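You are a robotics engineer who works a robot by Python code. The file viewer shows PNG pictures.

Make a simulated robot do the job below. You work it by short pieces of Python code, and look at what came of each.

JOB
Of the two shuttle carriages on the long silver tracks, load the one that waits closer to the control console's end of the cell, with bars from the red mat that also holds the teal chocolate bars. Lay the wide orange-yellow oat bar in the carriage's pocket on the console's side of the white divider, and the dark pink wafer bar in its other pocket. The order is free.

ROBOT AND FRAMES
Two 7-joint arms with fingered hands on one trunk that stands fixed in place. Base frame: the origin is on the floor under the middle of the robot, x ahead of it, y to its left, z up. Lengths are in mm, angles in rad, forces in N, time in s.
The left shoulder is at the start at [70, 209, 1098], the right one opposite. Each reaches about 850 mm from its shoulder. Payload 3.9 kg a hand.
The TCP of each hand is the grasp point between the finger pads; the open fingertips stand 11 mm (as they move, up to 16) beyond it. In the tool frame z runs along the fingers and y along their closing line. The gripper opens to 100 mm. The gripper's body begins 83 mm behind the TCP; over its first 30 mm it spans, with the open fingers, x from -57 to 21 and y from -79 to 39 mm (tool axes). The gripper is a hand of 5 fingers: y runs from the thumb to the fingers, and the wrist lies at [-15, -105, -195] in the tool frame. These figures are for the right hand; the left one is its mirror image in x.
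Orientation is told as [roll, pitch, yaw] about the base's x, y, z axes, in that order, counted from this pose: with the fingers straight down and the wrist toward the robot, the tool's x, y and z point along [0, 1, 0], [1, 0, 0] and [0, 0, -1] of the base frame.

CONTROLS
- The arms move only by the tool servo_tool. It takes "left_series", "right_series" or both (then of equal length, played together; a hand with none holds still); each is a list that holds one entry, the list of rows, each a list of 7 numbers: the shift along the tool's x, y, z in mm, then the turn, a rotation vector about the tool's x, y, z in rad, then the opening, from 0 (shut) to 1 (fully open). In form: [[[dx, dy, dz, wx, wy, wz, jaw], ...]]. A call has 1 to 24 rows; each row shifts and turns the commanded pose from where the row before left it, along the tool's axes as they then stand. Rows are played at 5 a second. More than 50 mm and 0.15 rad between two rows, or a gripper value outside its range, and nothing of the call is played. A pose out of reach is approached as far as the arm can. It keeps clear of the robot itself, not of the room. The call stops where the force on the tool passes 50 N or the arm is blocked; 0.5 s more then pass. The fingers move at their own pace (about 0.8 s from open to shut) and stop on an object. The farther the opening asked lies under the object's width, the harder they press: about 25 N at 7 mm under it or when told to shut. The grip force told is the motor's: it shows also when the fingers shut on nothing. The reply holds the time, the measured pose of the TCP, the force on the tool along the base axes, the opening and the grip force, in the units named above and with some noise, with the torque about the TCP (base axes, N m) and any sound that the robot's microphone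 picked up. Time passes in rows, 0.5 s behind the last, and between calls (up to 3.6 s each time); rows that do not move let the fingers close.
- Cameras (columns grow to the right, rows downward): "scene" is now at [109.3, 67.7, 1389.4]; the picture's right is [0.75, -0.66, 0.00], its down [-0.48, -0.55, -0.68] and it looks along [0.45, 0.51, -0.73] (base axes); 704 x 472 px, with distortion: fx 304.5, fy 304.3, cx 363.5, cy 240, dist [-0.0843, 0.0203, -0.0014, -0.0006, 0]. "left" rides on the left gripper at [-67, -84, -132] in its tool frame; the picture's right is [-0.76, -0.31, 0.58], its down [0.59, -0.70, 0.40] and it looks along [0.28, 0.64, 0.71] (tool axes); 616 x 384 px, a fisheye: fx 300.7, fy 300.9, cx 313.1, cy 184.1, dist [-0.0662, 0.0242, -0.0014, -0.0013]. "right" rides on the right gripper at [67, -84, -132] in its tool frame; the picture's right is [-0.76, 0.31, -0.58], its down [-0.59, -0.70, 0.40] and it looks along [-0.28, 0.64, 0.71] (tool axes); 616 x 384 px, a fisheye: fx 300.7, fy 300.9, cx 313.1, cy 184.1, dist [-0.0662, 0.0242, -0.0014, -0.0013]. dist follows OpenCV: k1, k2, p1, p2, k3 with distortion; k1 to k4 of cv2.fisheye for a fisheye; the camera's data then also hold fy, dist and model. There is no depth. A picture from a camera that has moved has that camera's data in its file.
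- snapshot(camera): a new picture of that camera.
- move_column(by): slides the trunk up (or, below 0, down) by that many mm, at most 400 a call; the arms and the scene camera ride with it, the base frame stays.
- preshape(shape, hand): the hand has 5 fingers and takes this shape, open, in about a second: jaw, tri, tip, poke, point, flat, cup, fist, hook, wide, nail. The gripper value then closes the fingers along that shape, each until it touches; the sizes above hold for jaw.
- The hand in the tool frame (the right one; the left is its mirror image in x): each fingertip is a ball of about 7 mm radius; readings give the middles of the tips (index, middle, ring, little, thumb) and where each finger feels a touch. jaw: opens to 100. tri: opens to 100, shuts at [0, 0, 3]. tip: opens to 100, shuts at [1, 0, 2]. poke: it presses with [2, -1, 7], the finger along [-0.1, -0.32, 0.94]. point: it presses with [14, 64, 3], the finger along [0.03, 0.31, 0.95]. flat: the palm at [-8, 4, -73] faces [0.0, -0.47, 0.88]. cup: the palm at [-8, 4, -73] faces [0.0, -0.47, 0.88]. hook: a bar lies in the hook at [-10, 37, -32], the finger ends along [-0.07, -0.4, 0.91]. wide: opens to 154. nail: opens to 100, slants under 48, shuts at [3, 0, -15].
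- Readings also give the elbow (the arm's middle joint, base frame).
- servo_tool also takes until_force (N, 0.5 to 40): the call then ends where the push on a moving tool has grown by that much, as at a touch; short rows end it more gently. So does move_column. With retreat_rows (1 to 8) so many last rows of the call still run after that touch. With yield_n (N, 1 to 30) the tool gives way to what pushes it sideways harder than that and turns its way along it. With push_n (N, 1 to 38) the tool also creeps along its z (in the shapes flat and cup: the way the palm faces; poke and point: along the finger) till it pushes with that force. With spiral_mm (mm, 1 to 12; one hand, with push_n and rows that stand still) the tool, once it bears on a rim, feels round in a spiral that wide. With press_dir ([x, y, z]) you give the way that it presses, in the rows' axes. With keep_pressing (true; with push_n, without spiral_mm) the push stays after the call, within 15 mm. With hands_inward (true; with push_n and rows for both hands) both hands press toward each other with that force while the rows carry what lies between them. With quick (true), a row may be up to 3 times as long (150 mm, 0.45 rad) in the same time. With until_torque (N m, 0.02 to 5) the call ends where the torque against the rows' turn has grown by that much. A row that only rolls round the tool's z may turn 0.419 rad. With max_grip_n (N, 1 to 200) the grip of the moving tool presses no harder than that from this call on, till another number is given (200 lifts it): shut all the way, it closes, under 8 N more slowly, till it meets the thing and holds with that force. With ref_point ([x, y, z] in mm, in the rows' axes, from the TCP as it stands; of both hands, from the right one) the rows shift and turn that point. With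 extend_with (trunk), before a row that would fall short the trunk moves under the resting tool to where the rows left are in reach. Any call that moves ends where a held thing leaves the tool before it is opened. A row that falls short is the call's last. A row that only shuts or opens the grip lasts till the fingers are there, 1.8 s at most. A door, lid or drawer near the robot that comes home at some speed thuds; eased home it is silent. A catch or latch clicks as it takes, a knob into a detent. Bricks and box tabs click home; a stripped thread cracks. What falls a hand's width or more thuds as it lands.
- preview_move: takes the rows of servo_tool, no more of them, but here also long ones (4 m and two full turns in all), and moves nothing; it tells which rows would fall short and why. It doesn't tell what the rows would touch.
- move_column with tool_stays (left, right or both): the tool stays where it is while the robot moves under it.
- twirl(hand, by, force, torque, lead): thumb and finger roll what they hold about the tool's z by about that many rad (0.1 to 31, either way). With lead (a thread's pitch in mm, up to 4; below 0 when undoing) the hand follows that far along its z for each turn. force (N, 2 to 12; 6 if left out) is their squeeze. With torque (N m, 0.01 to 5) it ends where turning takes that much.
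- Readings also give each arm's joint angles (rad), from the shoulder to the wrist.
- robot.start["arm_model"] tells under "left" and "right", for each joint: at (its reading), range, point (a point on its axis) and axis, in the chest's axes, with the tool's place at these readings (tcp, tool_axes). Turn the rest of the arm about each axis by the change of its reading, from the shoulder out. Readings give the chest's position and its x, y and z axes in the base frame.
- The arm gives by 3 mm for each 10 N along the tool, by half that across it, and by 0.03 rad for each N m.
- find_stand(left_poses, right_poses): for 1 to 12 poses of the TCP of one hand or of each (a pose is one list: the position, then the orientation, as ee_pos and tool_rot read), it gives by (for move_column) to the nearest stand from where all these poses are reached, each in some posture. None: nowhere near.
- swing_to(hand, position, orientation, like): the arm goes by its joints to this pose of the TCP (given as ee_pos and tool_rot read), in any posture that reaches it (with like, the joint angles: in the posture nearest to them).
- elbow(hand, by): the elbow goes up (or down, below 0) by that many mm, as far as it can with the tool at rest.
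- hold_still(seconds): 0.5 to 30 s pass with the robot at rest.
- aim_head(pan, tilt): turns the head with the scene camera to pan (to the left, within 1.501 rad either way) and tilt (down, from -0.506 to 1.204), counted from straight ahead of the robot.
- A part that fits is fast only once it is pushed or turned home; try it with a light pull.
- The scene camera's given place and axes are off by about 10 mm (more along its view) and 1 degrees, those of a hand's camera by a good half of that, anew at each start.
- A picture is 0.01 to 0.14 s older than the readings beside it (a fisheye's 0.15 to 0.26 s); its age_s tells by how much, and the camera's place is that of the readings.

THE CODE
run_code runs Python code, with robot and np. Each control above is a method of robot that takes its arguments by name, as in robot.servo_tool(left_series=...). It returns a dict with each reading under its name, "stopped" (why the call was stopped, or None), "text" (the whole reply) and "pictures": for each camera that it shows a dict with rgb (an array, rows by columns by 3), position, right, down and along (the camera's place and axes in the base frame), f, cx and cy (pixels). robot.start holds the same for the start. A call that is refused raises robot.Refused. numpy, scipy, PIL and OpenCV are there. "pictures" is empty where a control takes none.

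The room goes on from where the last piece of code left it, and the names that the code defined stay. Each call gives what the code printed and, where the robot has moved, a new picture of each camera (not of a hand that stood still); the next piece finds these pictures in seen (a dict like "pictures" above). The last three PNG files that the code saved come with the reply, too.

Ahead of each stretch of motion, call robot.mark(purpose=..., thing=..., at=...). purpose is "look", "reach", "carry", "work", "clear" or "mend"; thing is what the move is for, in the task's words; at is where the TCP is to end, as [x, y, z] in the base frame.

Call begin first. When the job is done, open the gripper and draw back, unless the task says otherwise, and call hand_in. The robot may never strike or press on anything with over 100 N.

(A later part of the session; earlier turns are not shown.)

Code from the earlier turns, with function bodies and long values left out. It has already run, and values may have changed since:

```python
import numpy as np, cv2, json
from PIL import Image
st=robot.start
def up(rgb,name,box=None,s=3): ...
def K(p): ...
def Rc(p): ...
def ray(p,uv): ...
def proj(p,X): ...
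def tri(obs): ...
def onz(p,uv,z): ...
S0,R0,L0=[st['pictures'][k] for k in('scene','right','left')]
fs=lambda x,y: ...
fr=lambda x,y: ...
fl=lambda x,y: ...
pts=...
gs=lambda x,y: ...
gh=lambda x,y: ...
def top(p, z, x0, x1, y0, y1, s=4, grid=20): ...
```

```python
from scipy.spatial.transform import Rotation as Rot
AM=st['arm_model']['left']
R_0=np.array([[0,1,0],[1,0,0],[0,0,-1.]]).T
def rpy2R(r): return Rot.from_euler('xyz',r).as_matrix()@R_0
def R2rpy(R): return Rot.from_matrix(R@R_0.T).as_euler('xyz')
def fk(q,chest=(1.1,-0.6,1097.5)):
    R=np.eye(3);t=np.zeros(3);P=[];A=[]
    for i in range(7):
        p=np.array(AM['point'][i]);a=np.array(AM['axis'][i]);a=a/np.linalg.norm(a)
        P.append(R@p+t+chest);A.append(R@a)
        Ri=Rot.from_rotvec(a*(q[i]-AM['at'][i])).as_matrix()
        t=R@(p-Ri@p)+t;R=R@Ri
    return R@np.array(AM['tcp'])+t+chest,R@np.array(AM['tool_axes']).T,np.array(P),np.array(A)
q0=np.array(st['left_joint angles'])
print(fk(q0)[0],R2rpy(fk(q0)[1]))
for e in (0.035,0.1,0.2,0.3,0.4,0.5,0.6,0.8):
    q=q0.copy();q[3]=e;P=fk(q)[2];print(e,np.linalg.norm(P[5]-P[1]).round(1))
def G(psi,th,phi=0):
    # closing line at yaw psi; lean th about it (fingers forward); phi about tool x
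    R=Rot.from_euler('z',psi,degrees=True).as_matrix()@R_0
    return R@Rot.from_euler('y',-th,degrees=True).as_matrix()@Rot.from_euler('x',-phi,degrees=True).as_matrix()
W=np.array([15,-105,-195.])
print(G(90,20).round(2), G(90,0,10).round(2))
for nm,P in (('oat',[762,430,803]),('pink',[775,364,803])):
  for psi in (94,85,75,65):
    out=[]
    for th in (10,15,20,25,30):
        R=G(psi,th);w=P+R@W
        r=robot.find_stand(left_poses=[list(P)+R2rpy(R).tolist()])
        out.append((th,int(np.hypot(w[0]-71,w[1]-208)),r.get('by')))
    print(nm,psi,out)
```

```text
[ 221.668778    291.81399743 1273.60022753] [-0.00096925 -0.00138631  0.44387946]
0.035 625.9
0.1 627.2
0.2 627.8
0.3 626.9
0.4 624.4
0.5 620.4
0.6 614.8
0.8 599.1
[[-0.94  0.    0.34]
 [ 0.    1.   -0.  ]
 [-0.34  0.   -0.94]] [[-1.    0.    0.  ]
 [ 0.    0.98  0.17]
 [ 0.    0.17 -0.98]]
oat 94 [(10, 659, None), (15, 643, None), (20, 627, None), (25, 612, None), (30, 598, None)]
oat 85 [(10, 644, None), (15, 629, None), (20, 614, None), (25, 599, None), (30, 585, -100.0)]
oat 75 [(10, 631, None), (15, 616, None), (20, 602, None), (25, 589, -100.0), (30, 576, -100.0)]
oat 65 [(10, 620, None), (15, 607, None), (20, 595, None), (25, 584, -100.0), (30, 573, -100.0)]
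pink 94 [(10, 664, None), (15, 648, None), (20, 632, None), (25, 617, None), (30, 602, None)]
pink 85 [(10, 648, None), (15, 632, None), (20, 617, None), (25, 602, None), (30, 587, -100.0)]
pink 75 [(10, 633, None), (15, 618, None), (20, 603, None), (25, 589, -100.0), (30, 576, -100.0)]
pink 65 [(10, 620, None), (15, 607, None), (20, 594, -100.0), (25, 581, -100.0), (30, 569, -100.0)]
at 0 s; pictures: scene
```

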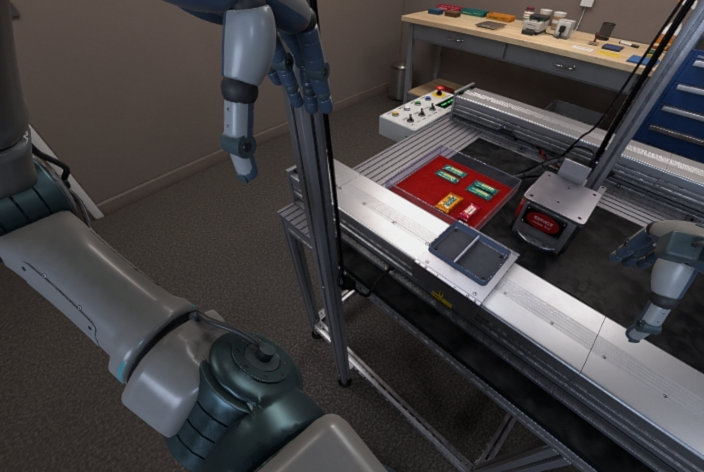

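```python
def rows_between(P0,R0_,P1,R1,jaw,n=1):
    rows=[];rv=Rot.from_matrix(R0_.T@R1).as_rotvec()/n;R=R0_.copy();d=(np.array(P1,float)-P0)/n
    for i in range(n):
        rows.append((R.T@d).tolist()+rv.tolist()+[jaw]);R=R@Rot.from_rotvec(rv).as_matrix()
    return rows
Pc=np.array(st['left_ee_pos']);Rcur=rpy2R(st['left_tool_rot'])
for psi,th in ((94,20),(94,25),(85,20),(94,30),(85,30)):
    R=G(psi,th);P1=np.array([540,300,1150.]);P2=np.array([762,430,1000.]);P3=np.array([762,430,903.])
    rows=rows_between(Pc,Rcur,P1,R,1)+rows_between(P1,R,P2,R,1)+rows_between(P2,R,P3,R,1)
    r=robot.preview_move(left_series=[rows]);print(psi,th,np.linalg.norm(P3+R@W-[71,208,1098]).round(),r['text'])
```

```text
94 20 628.0 left hand would fall short: row 1, 2, 3 (row 1: joint 6, 7 at its end (1 is at the shoulder); short by 307.0 mm and 1.1 rad; another posture of the arm reaches the last pose; with extend_with the robot looks for a place from which the rows are in reach)
left fingertips at the last pose, as now bent (base frame): [[765.0, 485.0, 905.0], [750.0, 486.0, 896.0], [732.0, 486.0, 894.0], [712.0, 481.0, 908.0], [768.0, 372.0, 901.0]]
94 25 613.0 left hand would fall short: row 1, 2, 3 (row 1: joint 6, 7 at its end (1 is at the shoulder); short by 309.0 mm and 1.134 rad; another posture of the arm reaches the last pose; with extend_with the robot looks for a place from which the rows are in reach)
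left fingertips at the last pose, as now bent (base frame): [[764.0, 485.0, 906.0], [751.0, 486.0, 895.0], [733.0, 486.0, 892.0], [711.0, 481.0, 904.0], [768.0, 372.0, 901.0]]
85 20 614.0 left hand would fall short: row 1, 2, 3 (row 1: joint 6, 7 at its end (1 is at the shoulder); short by 305.0 mm and 0.977 rad; another posture of the arm reaches the last pose; with extend_with the robot looks for a place from which the rows are in reach)
left fingertips at the last pose, as now bent (base frame): [[773.0, 484.0, 905.0], [759.0, 488.0, 896.0], [742.0, 490.0, 894.0], [720.0, 488.0, 908.0], [759.0, 372.0, 901.0]]
94 30 599.0 left hand would fall short: row 1, 2, 3 (row 1: joint 6, 7 at its end (1 is at the shoulder); short by 310.0 mm and 1.169 rad; another posture of the arm reaches the last pose; with extend_with the robot looks for a place from which the rows are in reach)
left fingertips at the last pose, as now bent (base frame): [[764.0, 485.0, 906.0], [751.0, 486.0, 894.0], [735.0, 486.0, 889.0], [711.0, 481.0, 900.0], [768.0, 372.0, 901.0]]
85 30 587.0 left hand would fall short: row 1, 2, 3 (row 1: joint 6, 7 at its end (1 is at the shoulder); short by 307.0 mm and 1.03 rad; another posture of the arm reaches the last pose; with extend_with the robot looks for a place from which the rows are in reach)
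left fingertips at the last pose, as now bent (base frame): [[773.0, 484.0, 906.0], [760.0, 487.0, 895.0], [744.0, 490.0, 889.0], [720.0, 488.0, 900.0], [759.0, 372.0, 901.0]]
at 0 s; pictures: scene
```

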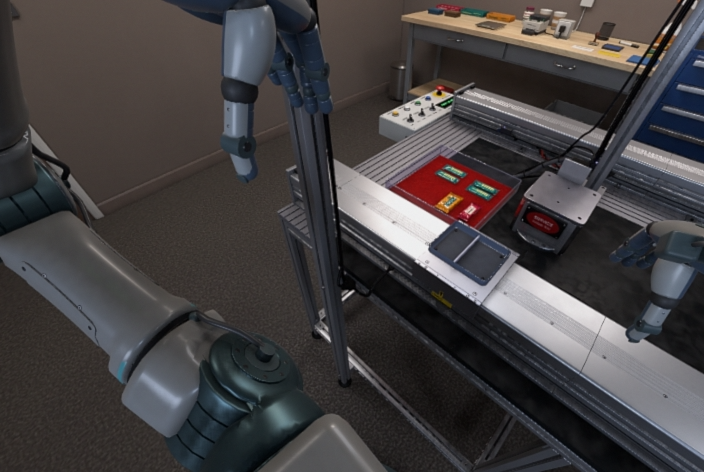

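```python
def vplane(p,c,yaw,half,z0,z1,s=1.0):
    # view on a vertical plane through c, facing the camera
    d=np.array(c[:2])-p['position'][:2];d/=np.linalg.norm(d);n=np.array([d[1],-d[0]])
    us=np.arange(-half,half,1/(s*2));zs=np.arange(z1,z0,-1/s)
    Z,U=np.meshgrid(zs,us,indexing='ij')
    X=np.c_[c[0]+U.ravel()*n[0],c[1]+U.ravel()*n[1],Z.ravel()]
    uv=proj(p,X).reshape(*Z.shape,2).astype(np.float32)
    im=cv2.remap(p['rgb'],uv[...,0],uv[...,1],cv2.INTER_CUBIC)
    im=(255*(im/255.)**0.6).astype(np.uint8)
    for u in range(-half+20,half,20):
        cc=int((u+half)*s*2)
        for z in range(z0,z1,100): cv2.circle(im,(cc,int((z1-z)*s)),1,(255,255,0) if u else (255,0,0),-1)
    for z in range(z0,z1,100): cv2.putText(im,str(z),(2,int((z1-z)*s)),0,.4,(0,255,255),1)
    print(n.round(2))
    return im
Image.fromarray(np.hstack([vplane(p,(325,452),0,160,0,1600,0.7) for p in (S0,L0,R0)])).save('a.png')
```

```text
[ 0.87 -0.49]
[ 0.86 -0.51]
[1.   0.09]
at 0 s; pictures: a.png
```

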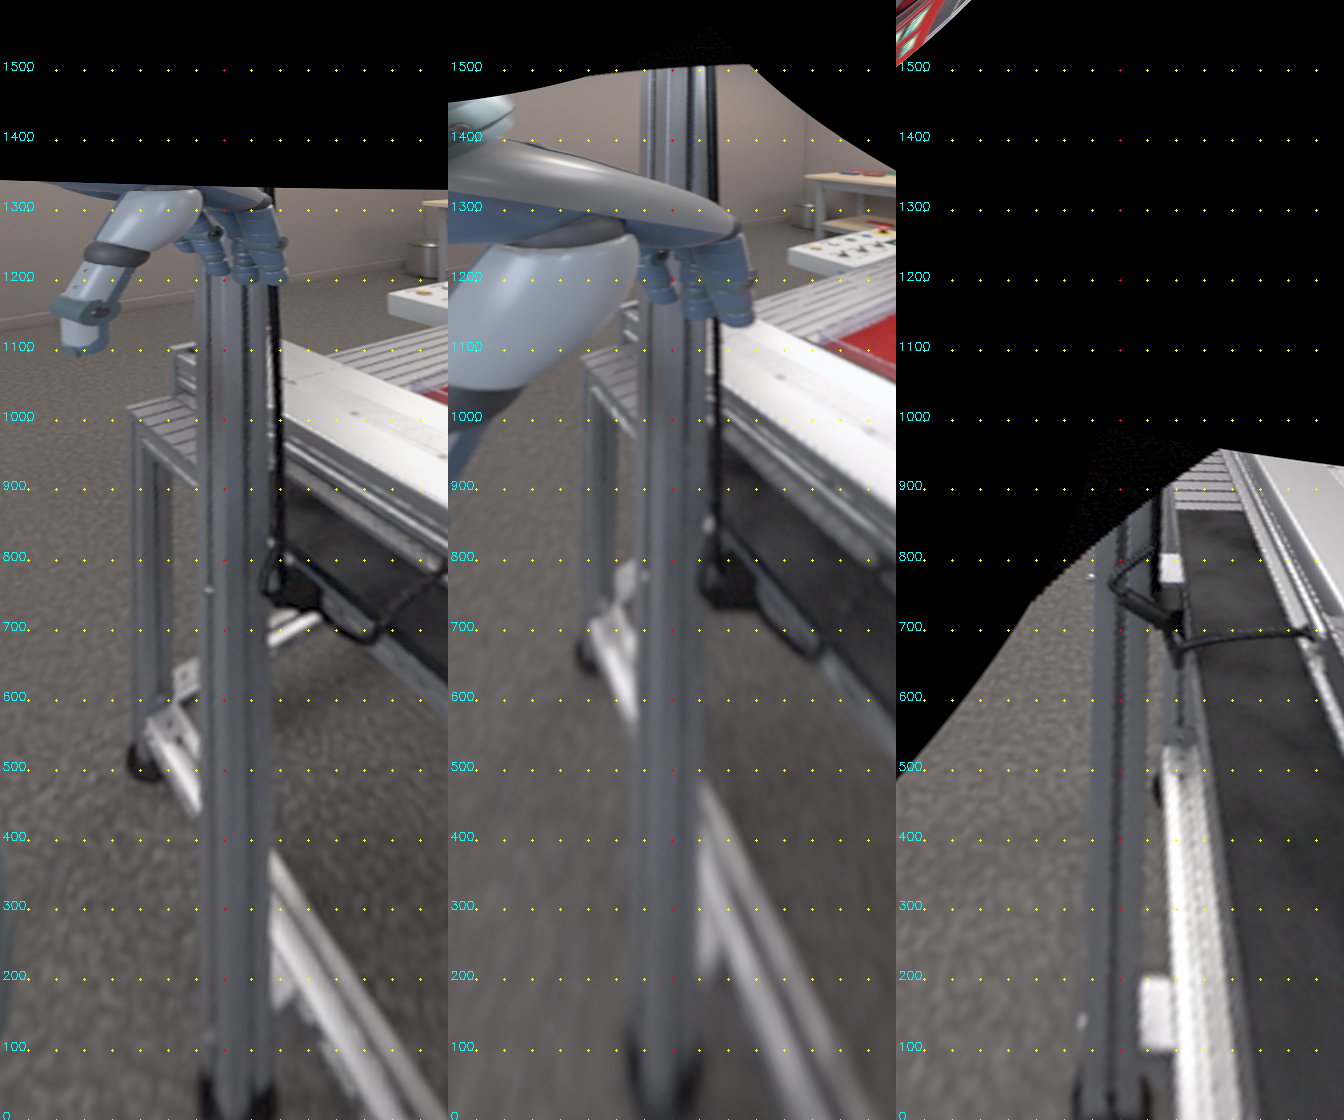

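```python
from scipy.optimize import least_squares
RG=np.array(AM['range']);PT=np.array(AM['point']);AX=np.array(AM['axis']);AX/=np.linalg.norm(AX,axis=1)[:,None];AT=np.array(AM['at'])
TCP0=np.array(AM['tcp']);TA0=Rot.from_matrix(np.array(AM['tool_axes']).T).as_matrix()
def rod(a,t):
    Kx=np.array([[0,-a[2],a[1]],[a[2],0,-a[0]],[-a[1],a[0],0]]);return np.eye(3)+np.sin(t)*Kx+(1-np.cos(t))*Kx@Kx
def fk(q,cz=1098.):
    R=np.eye(3);t=np.zeros(3);P=[];A=[];ch=np.array([1.1,-0.6,cz])
    for i in range(7):
        P.append(R@PT[i]+t+ch);A.append(R@AX[i]);Ri=rod(AX[i],q[i]-AT[i]);t=R@(PT[i]-Ri@PT[i])+t;R=R@Ri
    return R@TCP0+t+ch,R@TA0,np.array(P),np.array(A)
def swivel(P):
    s,e,w=P[1],P[3],P[5];u=(w-s)/np.linalg.norm(w-s);z=np.array([0,0,1.]);a=z-u*(u@z);a/=np.linalg.norm(a);b=np.cross(a,u)
    return np.arctan2((e-s)@b,(e-s)@a)   # 0 = up, + = out to the left
def wrap(a): return (a+np.pi)%(2*np.pi)-np.pi
def ik(P,R,sw,seed,cz=1098.):
    def f(q):
        p,r,Pp,_=fk(q,cz);return np.r_[(p-P)/100,Rot.from_matrix(r@R.T).as_rotvec(),wrap(swivel(Pp)-sw)]
    s=least_squares(f,np.clip(seed,RG[:,0]+1e-3,RG[:,1]-1e-3),bounds=(RG[:,0],RG[:,1]),max_nfev=60)
    return s.x,np.linalg.norm(s.fun)
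rng=np.random.default_rng(0)
def allik(P,R,sw,cz,n=25):
    out=[]
    for i in range(n):
        seed=rng.uniform(RG[:,0],RG[:,1]);seed[3]=1.2
        q,e=ik(np.array(P,float),R,sw,seed,cz)
        if e<2e-3 and q[3]>0.2 and not any(np.abs(q-o).max()<0.05 for o in out): out.append(q)
    return out
print('start swivel',np.degrees(swivel(fk(q0)[2])))
for nm,P,R in (('oat',[762,430,803],G(88,24)),('place',[533,266,925],G(88,24))):
    for sw in (0,30,60):
        for q in allik(P,R,np.radians(sw),1040):
            print(nm,sw,q.round(2),fk(q,1040)[2][3].round())
```

```text
start swivel 113.01931376516109
oat 0 [ 1.83  0.19 -0.05  0.67  2.09  0.91 -1.41] [ 352.  265. 1084.]
oat 0 [ 1.83  0.19 -0.05  0.67 -0.57 -0.91  2.21] [ 352.  265. 1084.]
oat 30 [ 1.79  0.37  0.45  0.67  1.48  1.08 -1.37] [ 343.  301. 1074.]
oat 30 [ 1.79  0.37  0.45  0.67 -1.09 -1.08  2.35] [ 343.  301. 1074.]
oat 60 [ 1.66  0.51  1.    0.67 -1.52 -1.27  2.41] [ 335.  327. 1047.]
oat 60 [ 1.66  0.51  1.    0.67  0.92  1.27 -1.44] [ 335.  327. 1047.]
place 0 [ 2.87 -0.03  0.12  2.07  1.82  0.92 -0.79] [ 175.  196. 1310.]
place 0 [ 2.87 -0.03  0.12  2.07 -0.84 -0.92  2.84] [ 175.  196. 1310.]
place 30 [ 2.76  0.43  0.36  2.07  1.26  1.41 -0.81] [ 196.  319. 1277.]
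place 60 [ 2.45  0.84  0.77  2.07  0.71  1.96 -1.08] [ 220.  409. 1186.]
place 60 [ 2.45  0.84  0.77  2.07 -1.16 -1.96 -2.94] [ 220.  409. 1186.]
place 60 [-0.69  2.3  -2.37  2.07 -1.16 -1.96 -2.94] [ 220.  409. 1186.]
place 60 [-0.69  2.3  -2.37  2.07  0.71  1.96 -1.08] [ 220.  409. 1186.]
at 0 s; pictures: none, as the robot has not moved
```

```python
POST=np.array([328,444.]);PR=32
HANDP=[([15,-105,-195],48),([10,-70,-160],45),([12,-40,-120],42),([15,-10,-95],42),([15,25,-70],35),([-67,-84,-132],32),([-40,-84,-150],30),([0,-58,3],10),([0,-60,-40],16),([-5,-55,-80],24),([-6,56,0],10),([28,58,0],10),([43,54,-21],10),([15,50,-40],25),([45,35,-60],14)]
HP=np.array([h[0] for h in HANDP],float);HR=np.array([h[1] for h in HANDP],float)
def spheres(q,cz):
    p,R,P,A=fk(q,cz);s,e,w=P[1],P[3],P[5]
    C=[s+(e-s)*t for t in np.linspace(0.2,1,5)]+[e+(w-e)*t for t in np.linspace(.125,1,8)]
    r=[55,55,55,55,62]+[55,52,50,50,48,48,48,48]
    return np.vstack([C,p+HP@R.T]),np.r_[r,HR],p,R
def boxd(C,lo,hi):
    return np.linalg.norm(np.maximum(np.maximum(np.array(lo)-C,C-np.array(hi)),0),axis=1)
def clear(q,cz):
    C,r,p,R=spheres(q,cz)
    post=(np.linalg.norm(C[:,:2]-POST,axis=1)-PR-r).min()
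    head=(np.linalg.norm(C[4:]-[50,0,cz+300],axis=1)-115-r[4:]).min()
    torso=(boxd(C[5:],[-100,-150,0],[130,150,cz+100])-r[5:]).min()
    track=min((boxd(C,[430,-900,700],[590,700,905])-r).min(),(boxd(C,[435,140,700],[605,305,938])-r).min())
    rh=(np.linalg.norm(C-[430,-30,cz+100],axis=1)-130-r).min()
    return np.array([post,head,torso,track,rh]),p
def evalpath(qa,qb,cz,n=25):
    cs=[];ps=[]
    for t in np.linspace(0,1,n):
        c,p=clear(qa+(qb-qa)*t,cz);cs.append(c);ps.append(p)
    ps=np.array(ps);d=ps[-1]-ps[0];tt=np.clip((ps-ps[0])@d/(d@d),0,1)
    dev=np.linalg.norm(ps-ps[0]-tt[:,None]*d,axis=1).max();sink=min(ps[0,2],ps[-1,2])-ps[:,2].min()
    return np.min(cs,axis=0).round(),round(dev),round(sink),ps
print(clear(q0,1098))
qA=np.array([2.2,.3,.3,1.2,1.7,1.0,-1.2]);qB=np.array([2.2,.3,.3,1.2,-.9,-1.0,2.4])
for P in ([700,380,1000],[620,330,1050],[560,300,1100],[450,280,1200]):
  for sw in (0,20,40):
    for nm,sd in (('A',qA),('B',qB)):
        q,e=ik(np.array(P,float),G(85,22),np.radians(sw),sd)
        print(P,sw,nm,round(e,3),q.round(2),evalpath(q0,q,1098)[:3])
```

```text
(array([ 75.95866844,  84.64865398, 133.32759696, 362.43414813,
       237.22656401]), array([ 221.668778  ,  291.81399743, 1274.10022753]))
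[700, 380, 1000] 0 A 0.0 [ 2.39  0.1  -0.1   1.24  2.09  0.94 -1.44] (array([-70.,  67., 133., -23., 110.]), 596, 159)
[700, 380, 1000] 0 B 0.0 [ 2.39  0.1  -0.1   1.24 -0.56 -0.94  2.2 ] (array([-70.,  82., 133., -42., 110.]), 736, 251)
[700, 380, 1000] 20 A 0.0 [ 2.38  0.31  0.17  1.24  1.65  1.13 -1.36] (array([-71.,  64., 133., -35., 139.]), 623, 203)
[700, 380, 1000] 20 B 0.0 [ 2.38  0.31  0.17  1.24 -0.88 -1.13  2.39] (array([-71.,  80., 133., -45., 139.]), 774, 341)
[700, 380, 1000] 40 A 0.0 [ 2.31  0.52  0.48  1.24  1.26  1.35 -1.39] (array([-65.,  61., 133., -48., 160.]), 644, 243)
[700, 380, 1000] 40 B 0.0 [ 2.31  0.52  0.48  1.24 -1.12 -1.35  2.51] (array([-65.,  77., 133., -48., 160.]), 808, 411)
[620, 330, 1050] 0 A 0.0 [ 2.74  0.02 -0.05  1.64  2.04  0.97 -1.33] (array([-62.,  63., 133., -10.,  88.]), 561, 199)
[620, 330, 1050] 0 B 0.0 [ 2.74  0.02 -0.05  1.64 -0.59 -0.97  2.33] (array([-62.,  77., 133., -42.,  88.]), 716, 312)
[620, 330, 1050] 20 A 0.0 [ 2.72  0.29  0.17  1.64  1.61  1.21 -1.25] (array([-73.,  60., 133., -16., 100.]), 588, 240)
[620, 330, 1050] 20 B 0.0 [ 2.72  0.29  0.17  1.64 -0.87 -1.21  2.55] (array([-73.,  75., 133., -42., 100.]), 760, 404)
[620, 330, 1050] 40 A 0.0 [ 2.64  0.55  0.43  1.64  1.23  1.5  -1.3 ] (array([-77.,  57., 133., -25., 102.]), 608, 280)
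[620, 330, 1050] 40 B 0.0 [ 2.64  0.55  0.43  1.64 -1.05 -1.5   2.71] (array([-77.,  73., 133., -45., 102.]), 793, 470)
[560, 300, 1100] 0 A 0.042 [ 2.97 -0.    0.02  1.78  2.03  1.14 -1.41] (array([-64.,  54., 130.,  12.,  69.]), 531, 234)
[560, 300, 1100] 0 B 0.042 [ 2.97 -0.    0.02  1.78 -0.49 -1.14  2.35] (array([-64.,  54., 130., -35.,  69.]), 715, 373)
[560, 300, 1100] 20 A 0.0 [ 2.96  0.29  0.21  1.82  1.63  1.34 -1.3 ] (array([-60.,  57., 133., -10.,  70.]), 559, 279)
[560, 300, 1100] 20 B 0.0 [ 2.96  0.29  0.21  1.82 -0.76 -1.34  2.6 ] (array([-60.,  72., 133., -42.,  70.]), 752, 458)
[560, 300, 1100] 40 A 0.0 [ 2.86  0.57  0.44  1.82  1.25  1.65 -1.34] (array([-74.,  54., 126., -10.,  70.]), 577, 314)
[560, 300, 1100] 40 B 0.0 [ 2.86  0.57  0.44  1.82 -0.9  -1.65  2.8 ] (array([-74.,  70., 133., -42.,  70.]), 783, 518)
[450, 280, 1200] 0 A 0.554 [ 2.97  0.03  0.17  1.46  1.62  2.21 -2.08] (array([-73.,  59., 133.,  41.,  94.]), 463, 256)
[450, 280, 1200] 0 B 0.554 [ 2.97  0.03  0.17  1.46  0.05 -2.21  2.63] (array([-73.,  59., 133., -26.,  94.]), 753, 512)
[450, 280, 1200] 20 A 0.433 [ 2.97  0.42  0.58  1.71  1.01  2.44 -1.89] (array([-66.,  54., 132.,  -7.,  60.]), 499, 323)
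[450, 280, 1200] 20 B 0.439 [ 2.97  0.39  0.54  1.66 -0.22 -2.4   3.  ] (array([-69.,  70., 133., -24.,  71.]), 783, 598)
[450, 280, 1200] 40 A 0.235 [ 2.97  0.67  0.75  1.87  0.8   2.5  -1.85] (array([-56.,  50., 110.,  -6.,  74.]), 522, 366)
[450, 280, 1200] 40 B 0.284 [ 2.97  0.64  0.71  1.79 -0.38 -2.4   3.  ] (array([-76.,  67., 133., -32.,  92.]), 793, 629)
at 0 s; pictures: none, as the robot has not moved
```

```python
robot.mark(purpose="reach",thing="oat bar",at=[762,430,803])
r=robot.preshape(shape='tip',hand='left');print(r['text'])
S1=robot.snapshot(camera='scene')['pictures']['scene'];L1=robot.snapshot(camera='left')['pictures']['left']
up(S1['rgb'],'a.png',(150,0,400,200),5);up(L1['rgb'],'b.png',(0,80,400,384),3.5)
```

```text
time: 0.9
left_ee_pos: [219.7, 291.8, 1273.3]
left_tool_rot: [0.0, 0.0, 0.445]
left_wrist_force: [0.0, -0.4, 0.1]
left_moment: [-0.03, 0.02, -0.01]
left_finger_gap: 99.4
left_grasp_force: 0.1
left_shape: tip
left_fingertips: [[-1.0, 55.1, 0.0], [8.9, -11.0, -29.9], [23.8, -15.3, -34.9], [34.4, -14.0, -43.0], [0.0, -57.1, 2.6]]
left_joint angles: [0.74, 2.061, -2.56, 2.049, 0.874, 2.855, 2.862]
left_elbow: [-13.3, 455.6, 1224.0]
right_ee_pos: [469.5, 0.6, 1099.8]
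right_tool_rot: [-0.001, -0.004, 0.444]
right_wrist_force: [-0.3, -0.2, 0.1]
right_moment: [0.02, -0.04, -0.06]
right_finger_gap: 99.6
right_grasp_force: 0.1
right_shape: jaw
right_fingertips: [[6.2, 54.9, -0.2], [-10.8, 57.4, 4.4], [-28.6, 56.7, 0.2], [-42.4, 52.7, -21.4], [-0.2, -57.5, 3.8]]
right_joint angles: [2.806, 0.487, 0.862, 1.972, 1.885, 0.956, -2.674]
right_elbow: [179.9, -326.9, 1341.2]
trunk travel left (down, up): [-740.0, 100.0]
chest position: [1.1, -0.6, 1099.1]
chest axes: [[1.0, 0.0, 0.0], [0.0, 1.0, 0.0], [0.0, 0.0, 1.0]]
head pan, tilt: [0.852, 0.82]
at 1 s; pictures: scene, a.png, b.png
```

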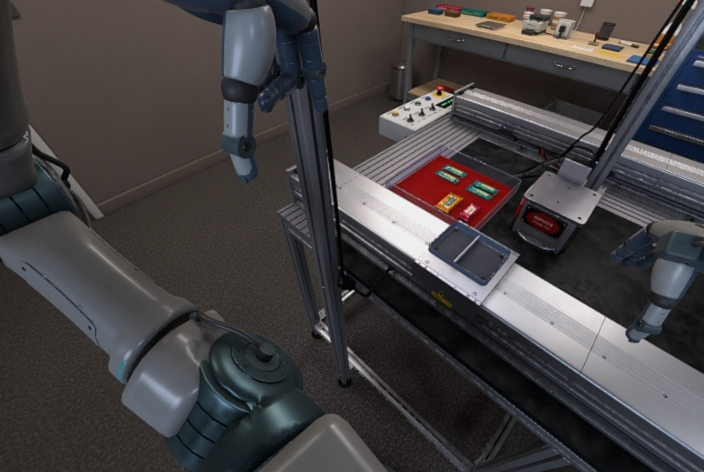

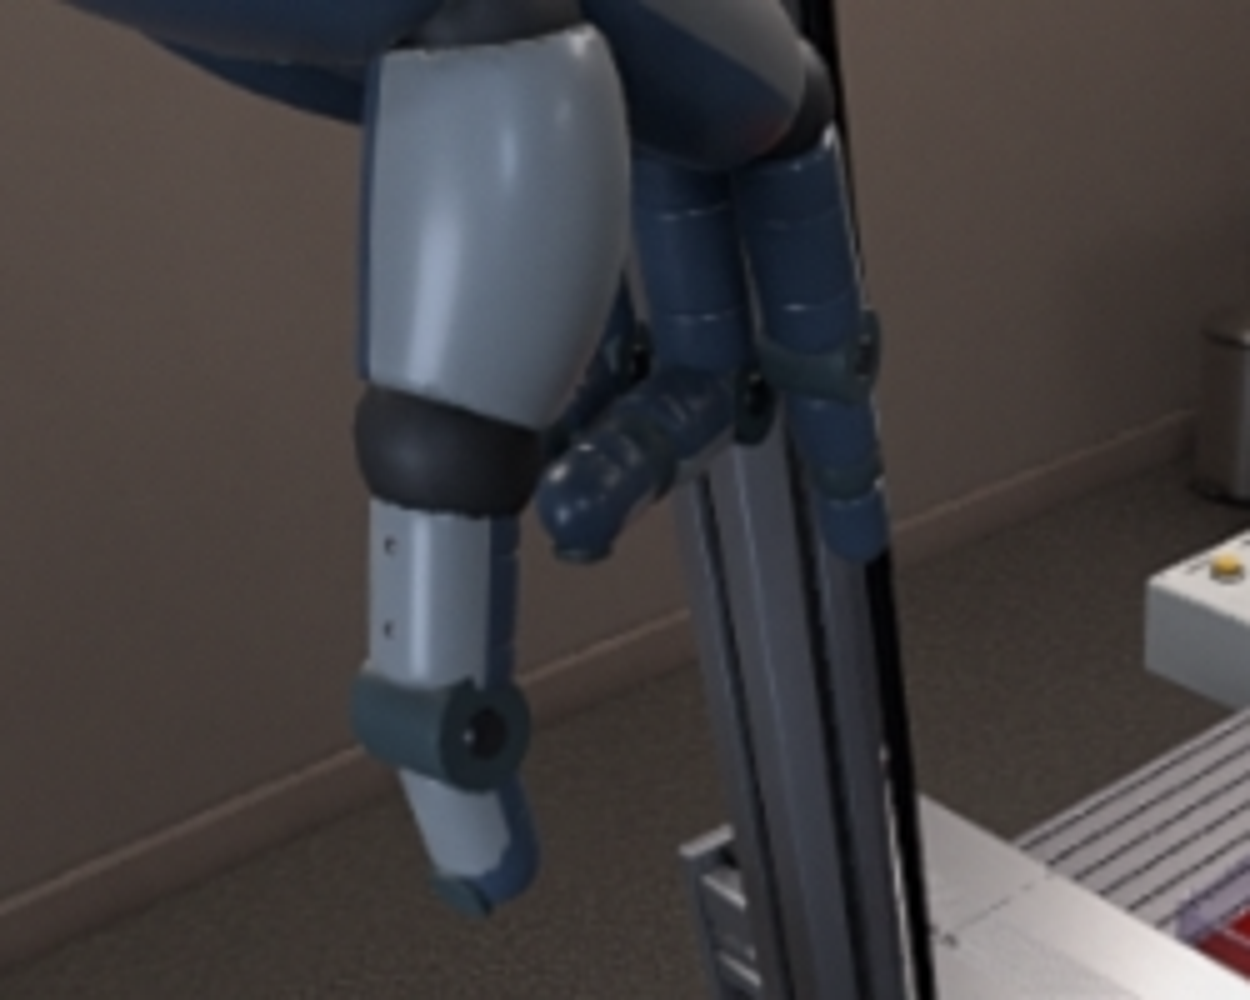

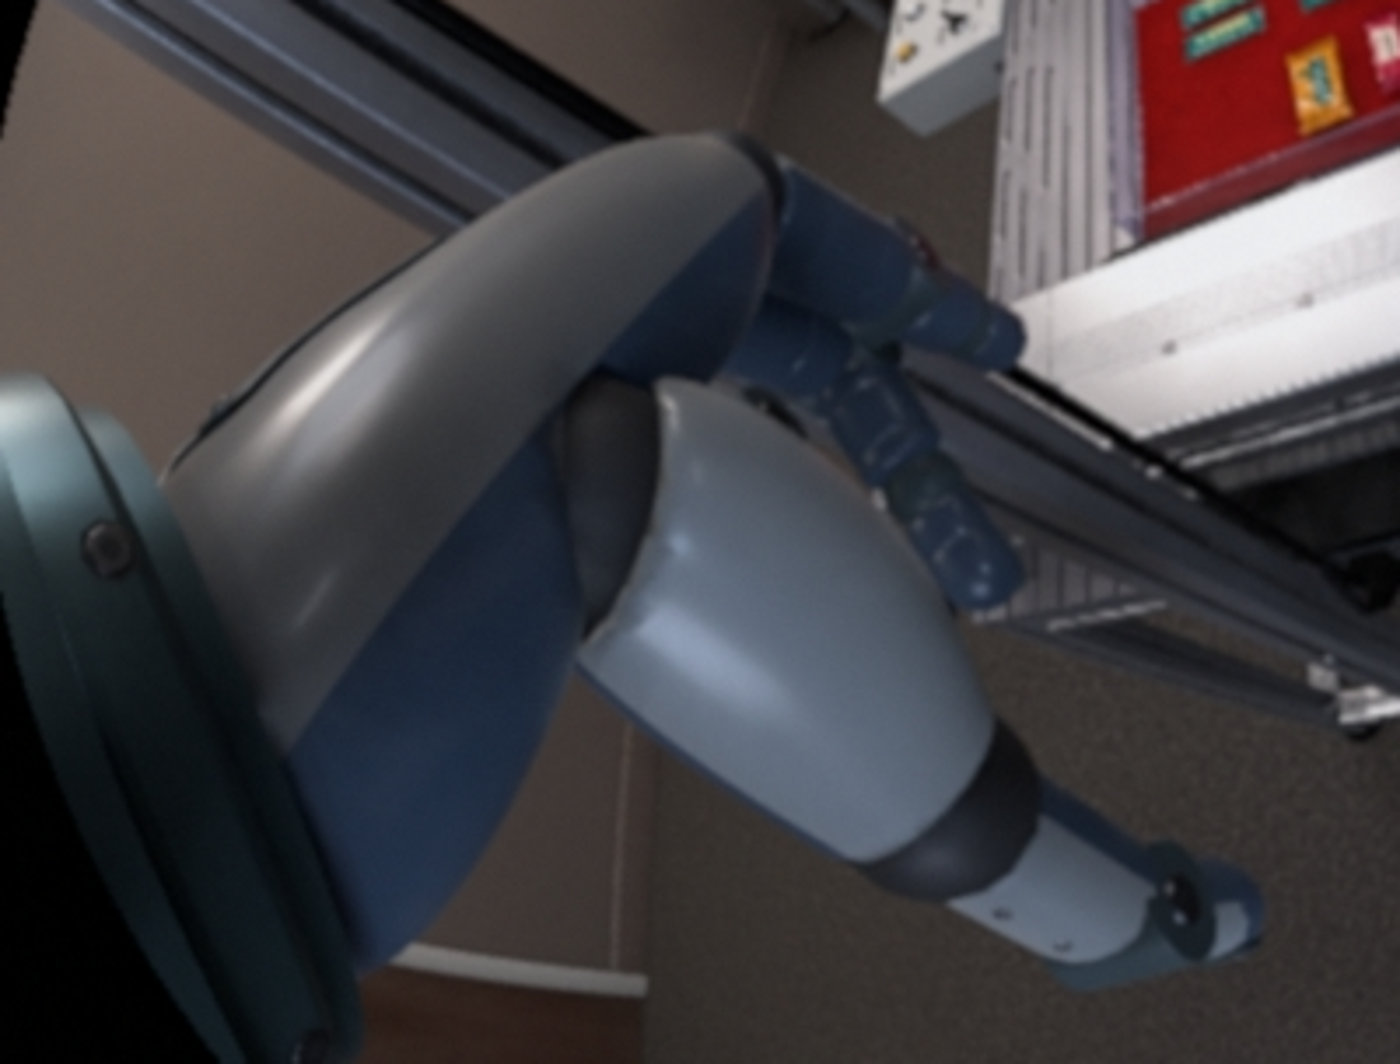

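```python
import time
HANDP=[([15,-105,-195],50),([10,-70,-160],48),([12,-40,-120],42),([15,-10,-95],42),([15,20,-70],35),([-67,-84,-132],32),([-40,-84,-150],30),([0,-58,3],10),([0,-60,-40],16),([-5,-55,-80],24),([-1,56,0],10),([-3,50,-30],12),([20,10,-38],22),([42,25,-50],14)]
HP=np.array([h[0] for h in HANDP],float);HR=np.array([h[1] for h in HANDP],float)
RHp=np.array(st['right_ee_pos']);RHR=rpy2R(st['right_tool_rot'])
_h=np.vstack([HP*[-1,1,1],[[-28,57,0],[-43,54,-21]]]);RC=RHp+_h@RHR.T;RR=np.r_[HR,10,10]
_e=np.array(st['right_elbow']);RC=np.vstack([RC]+[_e+(RC[0]-_e)*t for t in (.3,.5,.7,.85)]);RR=np.r_[RR,[52]*4]
KS=[np.array([[0,-a[2],a[1]],[a[2],0,-a[0]],[-a[1],a[0],0]]) for a in AX]
def fkb(Q,cz=1098.):
    n=len(Q);R=np.tile(np.eye(3),(n,1,1));t=np.zeros((n,3));P=[];ch=np.array([1.1,-.6,cz])
    for i in range(7):
        P.append(R@PT[i]+t+ch);d=(Q[:,i]-AT[i])[:,None,None]
        Ri=np.eye(3)+np.sin(d)*KS[i]+(1-np.cos(d))*(KS[i]@KS[i])
        t=np.einsum('nij,nj->ni',R,PT[i]-Ri@PT[i])+t;R=R@Ri
    return R@TCP0+t+ch,R@TA0,np.stack(P,1)
AR=np.r_[[55,55,55,55,62],[55,52,50,50,48,48,48,48],HR]
def boxb(C,lo,hi): return np.linalg.norm(np.maximum(np.maximum(np.array(lo)-C,C-np.array(hi)),0),axis=-1)
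def clearb(Q,cz=1098.):
    p,R,P=fkb(Q,cz);s,e,w=P[:,1],P[:,3],P[:,5]
    C=np.concatenate([np.stack([s+(e-s)*t for t in np.linspace(.2,1,5)]+[e+(w-e)*t for t in np.linspace(.125,1,8)],1),p[:,None]+np.einsum('nij,kj->nki',R,HP)],1)
    post=(np.linalg.norm(C[...,:2]-POST,axis=-1)-PR-AR).min(1)
    head=(np.linalg.norm(C[:,4:]-[50,0,cz+300],axis=-1)-115-AR[4:]).min(1)
    torso=(boxb(C[:,5:],[-100,-150,0],[130,150,cz+100])-AR[5:]).min(1)
    track=np.minimum((boxb(C,[430,-900,700],[590,700,905])-AR).min(1),(boxb(C,[435,140,700],[605,305,938])-AR).min(1))
    rh=(np.linalg.norm(C[:,:,None]-(RC+[0,0,cz-1098]),axis=-1)-AR[:,None]-RR).min((1,2))
    return np.c_[post,head,torso,track,rh],p,P
def seg(qa,qb,n=16):
    Q=qa+(qb-qa)*np.linspace(0,1,n)[:,None];c,ps,P=clearb(Q)
    d=ps[-1]-ps[0];tt=np.clip((ps-ps[0])@d/(d@d+1e-9),0,1)
    dev=np.linalg.norm(ps-ps[0]-tt[:,None]*d,axis=1);sink=min(ps[0,2],ps[-1,2])-ps[:,2]
    return c,dev,sink,ps,P
NEED=np.array([65,45,30,50,45])
def cost(x,qe):
    qs=[q0]+list(x.reshape(-1,7))+[qe];J=0
    for a,b in zip(qs[:-1],qs[1:]):
        c,dev,sink,ps,P=seg(a,b)
        J+=(np.maximum(NEED-c,0)**2).sum()*.02+(np.maximum(dev-150,0)**2).sum()*.02+(np.maximum(sink-25,0)**2).sum()*.02
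        J+=np.linalg.norm(b-a)*2+np.linalg.norm(np.diff(ps,axis=0),axis=1).sum()/100+np.linalg.norm(np.diff(P[:,5],axis=0),axis=1).sum()/200
    return J
from scipy.optimize import minimize
Pv=np.array([600,290,1020.]);Rv=G(88,24)
qeA,e=ik(Pv,Rv,np.radians(15),qA);qeB,e2=ik(Pv,Rv,np.radians(15),qB);print(qeA.round(2),e,qeB.round(2),e2,clearb(qeA[None])[0].round())
res={}
t0=time.time()
for nm,qe in (('A',qeA),('B',qeB)):
    best=[]
    for k in range(6):
        x0=np.clip((q0+qe)/2+rng.normal(0,.5,7)*(k>0),RG[:,0]+.1,RG[:,1]-.1)
        s=minimize(cost,x0,args=(qe,),method='L-BFGS-B',bounds=list(zip(RG[:,0]+.08,RG[:,1]-.08)),options=dict(maxiter=80));best.append((s.fun,s.x))
    best.sort(key=lambda a:a[0]);res[nm]=best[0][1];print(nm,[round(b[0],1) for b in best],best[0][1].round(2))
    for a,b in ((q0,best[0][1]),(best[0][1],qe)):
        c,dev,sink,ps,P=seg(a,b,40);print(c.min(0).round(),dev.max().round(),sink.max().round(),ps[-1].round())
print(time.time()-t0)
```

```text
[ 2.73  0.2   0.19  1.77  1.62  1.18 -1.01] 6.768121431127435e-15 [ 2.73  0.2   0.19  1.77 -0.88 -1.18  2.77] 2.4595541840208106e-14 [[123. 132. 146.  69. 109.]]
A [np.float64(831.0), np.float64(994.5), np.float64(994.5), np.float64(1044.4), np.float64(4114.8), np.float64(4114.8)] [ 2.89  1.   -2.49  0.76 -1.74  2.78  2.92]
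[ 62.  85. 133. 342. 245.] 158.0 0.0 [ 148.  758. 1351.]
[-65. 132. 146.  69. 109.] 185.0 0.0 [ 600.  290. 1020.]
B [np.float64(533.2), np.float64(592.6), np.float64(592.6), np.float64(592.6), np.float64(1003.6), np.float64(3133.9)] [2.89 0.61 0.18 2.43 1.98 2.78 0.39]
[ 30.  38.  13.  68. 136.] 206.0 57.0 [ 127.  225. 1089.]
[ 15. 132.  13.   7.  91.] 174.0 36.0 [ 600.  290. 1020.]
21.05904197692871
at 1 s; pictures: none, as the robot has not moved
```

```python
def segsb(qs,n=14):
    qs=np.array(qs);T=np.linspace(0,1,n)[None,:,None]
    Q=qs[:-1,None]+(qs[1:]-qs[:-1])[:,None]*T
    return Q
def costb(Xs,qe,n=14):
    # Xs: (m,k*7) batch
    m=len(Xs);V=Xs.reshape(m,-1,7);k=V.shape[1]
    qs=np.concatenate([np.tile(q0,(m,1,1)),V,np.tile(qe,(m,1,1))],1)
    Q=qs[:,:-1,None]+(qs[:,1:]-qs[:,:-1])[:,:,None]*np.linspace(0,1,n)[None,None,:,None]
    c,ps,P=clearb(Q.reshape(-1,7));c=c.reshape(m,k+1,n,5);ps=ps.reshape(m,k+1,n,3);w=P[:,5].reshape(m,k+1,n,3)
    d=(ps[:,:,-1]-ps[:,:,0])[:,:,None];rel=ps-ps[:,:,:1]
    tt=np.clip((rel*d).sum(-1)/((d*d).sum(-1)+1e-9),0,1);dev=np.linalg.norm(rel-tt[...,None]*d,axis=-1)
    sink=np.minimum(ps[:,:,0,2],ps[:,:,-1,2])[...,None]-ps[...,2]
    J=.02*((np.maximum(NEED-c,0)**2).sum((1,2,3))+(np.maximum(dev-150,0)**2).sum((1,2))+(np.maximum(sink-25,0)**2).sum((1,2)))
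    J+=2*np.linalg.norm(np.diff(qs,axis=1),axis=-1).sum(1)+np.linalg.norm(np.diff(ps,axis=2),axis=-1).sum((1,2))/100+np.linalg.norm(np.diff(w,axis=2),axis=-1).sum((1,2))/200
    return J
def fg(x,qe):
    Xs=np.vstack([x,x+1e-5*np.eye(len(x))]);J=costb(Xs,qe);return J[0],(J[1:]-J[0])/1e-5
def report(qs):
    for a,b in zip(qs[:-1],qs[1:]):
        c,dev,sink,ps,P=seg(a,b,40);print('  ',np.round(b,2),'clr',c.min(0).round(),'dev',dev.max().round(),'sink',sink.max().round(),'tcp',ps[-1].round(),'el',P[-1,3].round(),'wr',P[-1,5].round())
def search(qe,k,tries,tmax=25):
    best=[];t0=time.time()
    for i in range(tries):
        if time.time()-t0>tmax: break
        x0=np.array([q0+(qe-q0)*(j+1)/(k+1)+rng.normal(0,.6,7)*(i>0) for j in range(k)]);x0=np.clip(x0,RG[:,0]+.1,RG[:,1]-.1).ravel()
        s=minimize(fg,x0,args=(qe,),jac=True,method='L-BFGS-B',bounds=list(zip(RG[:,0]+.08,RG[:,1]-.08))*k,options=dict(maxiter=120));best.append((s.fun,s.x))
    best.sort(key=lambda a:a[0]);return best
res={}
for nm,qe in (('A',qeA),('B',qeB)):
    b=search(qe,2,20);res[nm,2]=b;print(nm,[round(float(x[0]),1) for x in b]);report([q0]+list(b[0][1].reshape(-1,7))+[qe])
```

```text
A [54.3, 646.9, 837.8, 855.7, 863.4, 866.1]
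   [ 2.29  1.46 -2.36  2.43  1.4   2.78  2.16] clr [ 94.  44.  29. 345. 245.] dev 51.0 sink 0.0 tcp [  18.  243. 1175.] el [  66.  497. 1122.] wr [-194.  281. 1122.]
   [2.87 0.42 0.41 2.43 1.6  2.49 1.91] clr [ 41. 152.  29.  82.  75.] dev 107.0 sink 28.0 tcp [ 174.  274. 1069.] el [ 169.  314. 1349.] wr [ 335.  130. 1119.]
   [ 2.73  0.2   0.19  1.77  1.62  1.18 -1.01] clr [ 75. 132.  70.  47.  72.] dev 57.0 sink 25.0 tcp [ 600.  290. 1020.] el [ 211.  259. 1347.] wr [ 503.  188. 1192.]
B [668.3, 759.6, 840.8, 855.6, 889.2, 928.4]
   [ 1.37  1.18 -2.26  1.3   0.53  2.63  2.51] clr [ 64.  85. 133. 270. 245.] dev 62.0 sink 0.0 tcp [ 193.  551. 1386.] el [ 161.  483. 1099.] wr [  24.  686. 1333.]
   [ 2.89  1.31 -2.49  0.12 -0.75  0.82  2.19] clr [ 77. 367. 304. 270. 300.] dev 57.0 sink 2.0 tcp [ 233.  975. 1238.] el [  63.  491. 1159.] wr [  74.  819. 1239.]
   [ 2.73  0.2   0.19  1.77 -0.88 -1.18  2.77] clr [-75. 132. 146.  69. 109.] dev 157.0 sink 0.0 tcp [ 600.  290. 1020.] el [ 211.  259. 1347.] wr [ 503.  188. 1192.]
at 1 s; pictures: none, as the robot has not moved
```

```python
import os; print(os.cpu_count())
def clearb(Q,cz=1098.):
    p,R,P=fkb(Q,cz);s,e,w=P[:,1],P[:,3],P[:,5]
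    C=np.concatenate([np.stack([s+(e-s)*t for t in np.linspace(.2,1,5)]+[e+(w-e)*t for t in np.linspace(.125,1,8)],1),p[:,None]+(R@HP.T).transpose(0,2,1)],1)
    post=(np.hypot(C[...,0]-POST[0],C[...,1]-POST[1])-PR-AR).min(1)
    head=(np.linalg.norm(C[:,4:]-[50,0,cz+300],axis=-1)-115-AR[4:]).min(1)
    torso=(boxb(C[:,5:],[-120,-150,0],[140,150,cz+110])-AR[5:]).min(1)
    track=np.minimum((boxb(C,[330,-900,700],[590,900,905])-AR).min(1),(boxb(C,[435,140,700],[605,305,938])-AR).min(1))
    RCs=RC[[0,1,3,5,7,10,14,18]]+[0,0,cz-1098];RRs=RR[[0,1,3,5,7,10,14,18]]+8
    rh=(np.sqrt(np.maximum((C**2).sum(-1)[...,None]-2*C@RCs.T+(RCs**2).sum(-1),1e-9))-AR[:,None]-RRs).min((1,2))
    H=C[:,14:];u=(e-s)[:,None];tt=np.clip(((H-s[:,None])*u).sum(-1)/(u*u).sum(-1),-.1,1)
    own=(np.linalg.norm(H-s[:,None]-tt[...,None]*u,axis=-1)-68-AR[14:]).min(1)
    box=np.minimum((C[...,0]-AR).min(1)-XMIN,ZMAX-(C[...,2]+AR).max(1))
    return np.c_[post,head,torso,track,rh,own,box],p,P
XMIN=-260;ZMAX=1700
NEED=np.array([60,45,40,50,45,35,0])
def costb(Xs,qe,n=11):
    m=len(Xs);V=Xs.reshape(m,-1,7);k=V.shape[1]
    qs=np.concatenate([np.tile(q0,(m,1,1)),V,np.tile(qe,(m,1,1))],1)
    Q=qs[:,:-1,None]+(qs[:,1:]-qs[:,:-1])[:,:,None]*np.linspace(0,1,n)[None,None,:,None]
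    c,ps,P=clearb(Q.reshape(-1,7));c=c.reshape(m,k+1,n,-1);ps=ps.reshape(m,k+1,n,3);w=P[:,5].reshape(m,k+1,n,3)
    d=(ps[:,:,-1]-ps[:,:,0])[:,:,None];rel=ps-ps[:,:,:1]
    tt=np.clip((rel*d).sum(-1)/((d*d).sum(-1)+1e-9),0,1);dev=np.linalg.norm(rel-tt[...,None]*d,axis=-1)
    sink=np.minimum(ps[:,:,0,2],ps[:,:,-1,2])[...,None]-ps[...,2]
    J=.02*((np.maximum(NEED-c,0)**2).sum((1,2,3))+(np.maximum(dev-160,0)**2).sum((1,2))+(np.maximum(sink-25,0)**2).sum((1,2)))
    J+=2*np.linalg.norm(np.diff(qs,axis=1),axis=-1).sum(1)+np.linalg.norm(np.diff(ps,axis=2),axis=-1).sum((1,2))/100+np.linalg.norm(np.diff(w,axis=2),axis=-1).sum((1,2))/200
    return J
def opt(x0,qe,it=200):
    k=len(np.ravel(x0))//7
    s=minimize(fg,np.ravel(x0),args=(qe,),jac=True,method='L-BFGS-B',bounds=list(zip(RG[:,0]+.08,RG[:,1]-.08))*k,options=dict(maxiter=it));return s.fun,s.x.reshape(-1,7)
t0=time.time()
seeds={'back':res['A',2][0][1].reshape(-1,7),
'back2':[[2.2,1.5,-2.0,1.9,1.4,2.6,2.0],[2.8,0.7,0.0,2.3,1.6,2.3,1.0]],
'up':[[2.6,0.9,-2.4,1.0,0.9,2.6,1.5],[2.4,0.2,-1.2,0.3,1.6,1.8,0.]],
'up2':[[2.7,0.5,-2.4,1.3,0.9,2.,1.5],[2.0,0.1,-2.0,0.3,2.6,1.2,0.]]}
for nm,x0 in seeds.items():
    J,V=opt(x0,qeA);res[nm]=V;print(nm,round(J,1),round(time.time()-t0));report([q0]+list(V)+[qeA])
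```

```text
2
back 53.2 1
   [ 2.31  1.31 -2.36  2.43  1.13  2.75  2.07] clr [ 94.  51.  47. 270. 237.  34.  20.] dev 33.0 sink 0.0 tcp [   3.  256. 1232.] el [  97.  492. 1150.] wr [-185.  307. 1125.]
   [2.89 0.37 0.38 2.43 1.63 2.44 1.81] clr [ 35. 128.  52.  30.  71.  34.  25.] dev 142.0 sink 28.0 tcp [ 178.  282. 1067.] el [ 166.  303. 1354.] wr [ 337.  134. 1116.]
   [ 2.73  0.2   0.19  1.77  1.62  1.18 -1.01] clr [ 72. 132.  63.  48.  67.  51. 284.] dev 55.0 sink 25.0 tcp [ 600.  290. 1020.] el [ 211.  259. 1347.] wr [ 503.  188. 1192.]
back2 51.3 3
   [ 2.29  1.44 -2.4   2.43  1.19  2.78  1.84] clr [ 94.  48.  39. 271. 237.  35.  16.] dev 33.0 sink 0.0 tcp [  10.  261. 1221.] el [  70.  496. 1126.] wr [-192.  283. 1133.]
   [2.89 0.25 0.43 2.43 1.66 2.42 1.17] clr [ 34. 117.  39.  31.  61.  35.  18.] dev 147.0 sink 28.0 tcp [ 200.  287. 1068.] el [ 168.  267. 1364.] wr [ 330.  111. 1111.]
   [ 2.73  0.2   0.19  1.77  1.62  1.18 -1.01] clr [ 79. 117.  59.  47.  49.  36. 274.] dev 47.0 sink 26.0 tcp [ 600.  290. 1020.] el [ 211.  259. 1347.] wr [ 503.  188. 1192.]
up 373.5 5
   [ 2.89  1.26 -2.49  0.48  0.29  2.27  1.34] clr [ 89.  85. 126. 272. 237. 105. -14.] dev 106.0 sink 0.0 tcp [  21.  720. 1417.] el [  66.  488. 1173.] wr [ -28.  809. 1219.]
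   [ 2.7  -0.28  0.11  1.08  1.93  2.05 -0.52] clr [-73.  41. 120. 241.  43. 147. 136.] dev 164.0 sink 0.0 tcp [ 590.  201. 1215.] el [ 217.  125. 1334.] wr [ 544.   44. 1365.]
   [ 2.73  0.2   0.19  1.77  1.62  1.18 -1.01] clr [123.  41. 120.  69.  43. 210. 285.] dev 50.0 sink 0.0 tcp [ 600.  290. 1020.] el [ 211.  259. 1347.] wr [ 503.  188. 1192.]
up2 375.6 7
   [ 2.89  1.3  -2.49  0.28  0.09  2.3   1.78] clr [ 85.  85. 126. 272. 237. 105. -13.] dev 140.0 sink 0.0 tcp [  92.  713. 1408.] el [  64.  490. 1163.] wr [  27.  821. 1226.]
   [ 2.7  -0.32  0.02  1.02  2.19  1.95 -0.96] clr [-66.  35. 120. 244.  48. 148. 142.] dev 166.0 sink 0.0 tcp [ 608.  165. 1214.] el [ 214.  117. 1333.] wr [ 540.   49. 1390.]
   [ 2.73  0.2   0.19  1.77  1.62  1.18 -1.01] clr [123.  35. 120.  69.  48. 216. 260.] dev 53.0 sink 0.0 tcp [ 600.  290. 1020.] el [ 211.  259. 1347.] wr [ 503.  188. 1192.]
at 1 s; pictures: none, as the robot has not moved
```

```python
t0=time.time();cands=[]
base=np.array(res['back2'])
for i in range(22):
    if time.time()-t0>50: break
    qe=qeA if i%3 else qeB
    x0=base+rng.normal(0,.45,base.shape)
    if qe is qeB: x0[:,4:]=rng.uniform(-2.5,2.5,(2,3));x0[:,6]=2.7
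    x0=np.clip(x0,RG[:,0]+.1,RG[:,1]-.1)
    J,V=opt(x0,qe,150);cands.append((J,V,qe))
cands.sort(key=lambda a:a[0]);print([round(float(c[0]),1) for c in cands])
last=0
for J,V,qe in cands[:12]:
    if J-last>1.0 and J<200: print(round(J,1));report([q0]+list(V)+[qe]);last=J
```

```text
[50.7, 50.7, 50.8, 50.8, 50.8, 51.4, 51.8, 52.2, 53.6, 55.3, 57.7, 58.0, 384.0, 559.8, 599.0, 858.1, 962.0, 1099.6, 1173.7, 1381.5, 1389.6, 1565.2]
50.7
   [ 2.28  1.49 -2.4   2.43  1.18  2.78  1.85] clr [ 94.  47.  37. 272. 237.  35.  14.] dev 34.0 sink 0.0 tcp [   9.  263. 1221.] el [  59.  497. 1116.] wr [-195.  274. 1134.]
   [2.89 0.2  0.44 2.43 1.66 2.41 1.  ] clr [ 34. 104.  39.  32.  57.  35.  15.] dev 151.0 sink 28.0 tcp [ 207.  287. 1067.] el [ 169.  253. 1367.] wr [ 327.  104. 1108.]
   [ 2.73  0.2   0.19  1.77  1.62  1.18 -1.01] clr [ 82. 104.  56.  47.  44.  35. 271.] dev 46.0 sink 27.0 tcp [ 600.  290. 1020.] el [ 211.  259. 1347.] wr [ 503.  188. 1192.]
51.8
   [ 2.3   1.46 -2.32  2.43  1.19  2.78  1.82] clr [ 94.  46.  38. 271. 237.  36.  10.] dev 38.0 sink 0.0 tcp [  -0.  264. 1215.] el [  65.  497. 1120.] wr [-195.  281. 1109.]
   [2.89 0.22 0.41 2.43 1.68 2.41 1.37] clr [ 34. 112.  38.  32.  64.  36.  15.] dev 137.0 sink 28.0 tcp [ 192.  284. 1071.] el [ 169.  261. 1365.] wr [ 331.  115. 1107.]
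   [ 2.73  0.2   0.19  1.77  1.62  1.18 -1.01] clr [ 78. 112.  62.  48.  52.  37. 273.] dev 49.0 sink 25.0 tcp [ 600.  290. 1020.] el [ 211.  259. 1347.] wr [ 503.  188. 1192.]
53.6
   [ 2.32  1.35 -2.16  2.43  1.25  2.78  1.54] clr [ 94.  47.  42. 270. 237.  46.   6.] dev 44.0 sink 0.0 tcp [ -15.  268. 1204.] el [  88.  495. 1136.] wr [-185.  308. 1066.]
   [2.89 0.32 0.31 2.43 1.58 2.39 1.43] clr [ 35. 140.  42.  31.  87.  51.  25.] dev 129.0 sink 27.0 tcp [ 196.  309. 1061.] el [ 168.  291. 1358.] wr [ 340.  147. 1106.]
   [ 2.73  0.2   0.19  1.77  1.62  1.18 -1.01] clr [ 57. 132.  82.  48.  78.  59. 280.] dev 54.0 sink 27.0 tcp [ 600.  290. 1020.] el [ 211.  259. 1347.] wr [ 503.  188. 1192.]
55.3
   [ 2.48  1.14 -1.94  2.43  1.23  2.78  1.76] clr [ 94.  48.  55. 261. 237.  36.   2.] dev 66.0 sink 0.0 tcp [ -33.  273. 1171.] el [ 121.  482. 1179.] wr [-135.  361.  994.]
   [2.82 0.34 0.53 2.43 1.47 2.58 1.15] clr [ 37. 143.  60.  28.  53.  36.  75.] dev 110.0 sink 28.0 tcp [ 210.  283. 1074.] el [ 182.  289. 1353.] wr [ 323.   96. 1114.]
   [ 2.73  0.2   0.19  1.77  1.62  1.18 -1.01] clr [ 83. 132.  60.  47.  43.  41. 285.] dev 48.0 sink 27.0 tcp [ 600.  290. 1020.] el [ 211.  259. 1347.] wr [ 503.  188. 1192.]
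57.7
   [ 2.37  1.31 -2.12  2.43  1.35  2.78  1.59] clr [ 94.  46.  41. 269. 237.  34.   4.] dev 53.0 sink 0.0 tcp [ -10.  261. 1181.] el [  95.  493. 1145.] wr [-177.  318. 1047.]
   [2.89 0.4  0.37 2.43 1.57 2.09 1.03] clr [ 38. 158.  41.  28.  73.  35.  33.] dev 159.0 sink 28.0 tcp [ 262.  318. 1012.] el [ 166.  311. 1352.] wr [ 338.  138. 1117.]
   [ 2.73  0.2   0.19  1.77  1.62  1.18 -1.01] clr [ 71. 132.  87.  39.  69.  84. 286.] dev 35.0 sink 30.0 tcp [ 600.  290. 1020.] el [ 211.  259. 1347.] wr [ 503.  188. 1192.]
at 1 s; pictures: none, as the robot has not moved
```

```python
robot.mark(purpose="look",thing="free room beside the left arm",at=[220,292,1273])
r=robot.aim_head(pan=1.5,tilt=0.85)
S2=robot.snapshot(camera='scene')['pictures']['scene']
im=S2['rgb'].copy();im=(255*(im/255.)**.7).astype(np.uint8)
V=cands[0][1]
for a,b in ((q0,V[0]),(V[0],V[1])):
    c,dev,sink,ps,P=seg(a,b,12)
    for uv in proj(S2,P[:,5]):
        if np.abs(uv).max()<2000: cv2.circle(im,tuple(int(x) for x in uv),3,(255,255,0),-1)
    print(P[:,5].round().tolist(),c[:,0].round())
up(im,'a.png',None,2)
```

```text
[[120.0, 260.0, 1469.0], [68.0, 262.0, 1463.0], [19.0, 264.0, 1450.0], [-27.0, 266.0, 1430.0], [-69.0, 267.0, 1405.0], [-105.0, 268.0, 1374.0], [-137.0, 269.0, 1339.0], [-161.0, 271.0, 1300.0], [-180.0, 272.0, 1259.0], [-191.0, 272.0, 1218.0], [-196.0, 273.0, 1175.0], [-195.0, 274.0, 1134.0]] [ 94. 120. 144. 169. 194. 220. 219. 212. 205. 197. 188. 180.]
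[[-195.0, 274.0, 1134.0], [-185.0, 303.0, 1056.0], [-147.0, 337.0, 987.0], [-85.0, 368.0, 935.0], [-5.0, 391.0, 905.0], [84.0, 399.0, 898.0], [171.0, 389.0, 914.0], [247.0, 359.0, 947.0], [304.0, 311.0, 991.0], [338.0, 248.0, 1037.0], [345.0, 177.0, 1078.0], [327.0, 104.0, 1108.0]] [180. 157. 132. 108.  85.  65.  52.  36.  49.  83. 103. 122.]
at 2 s; pictures: scene, a.png
```

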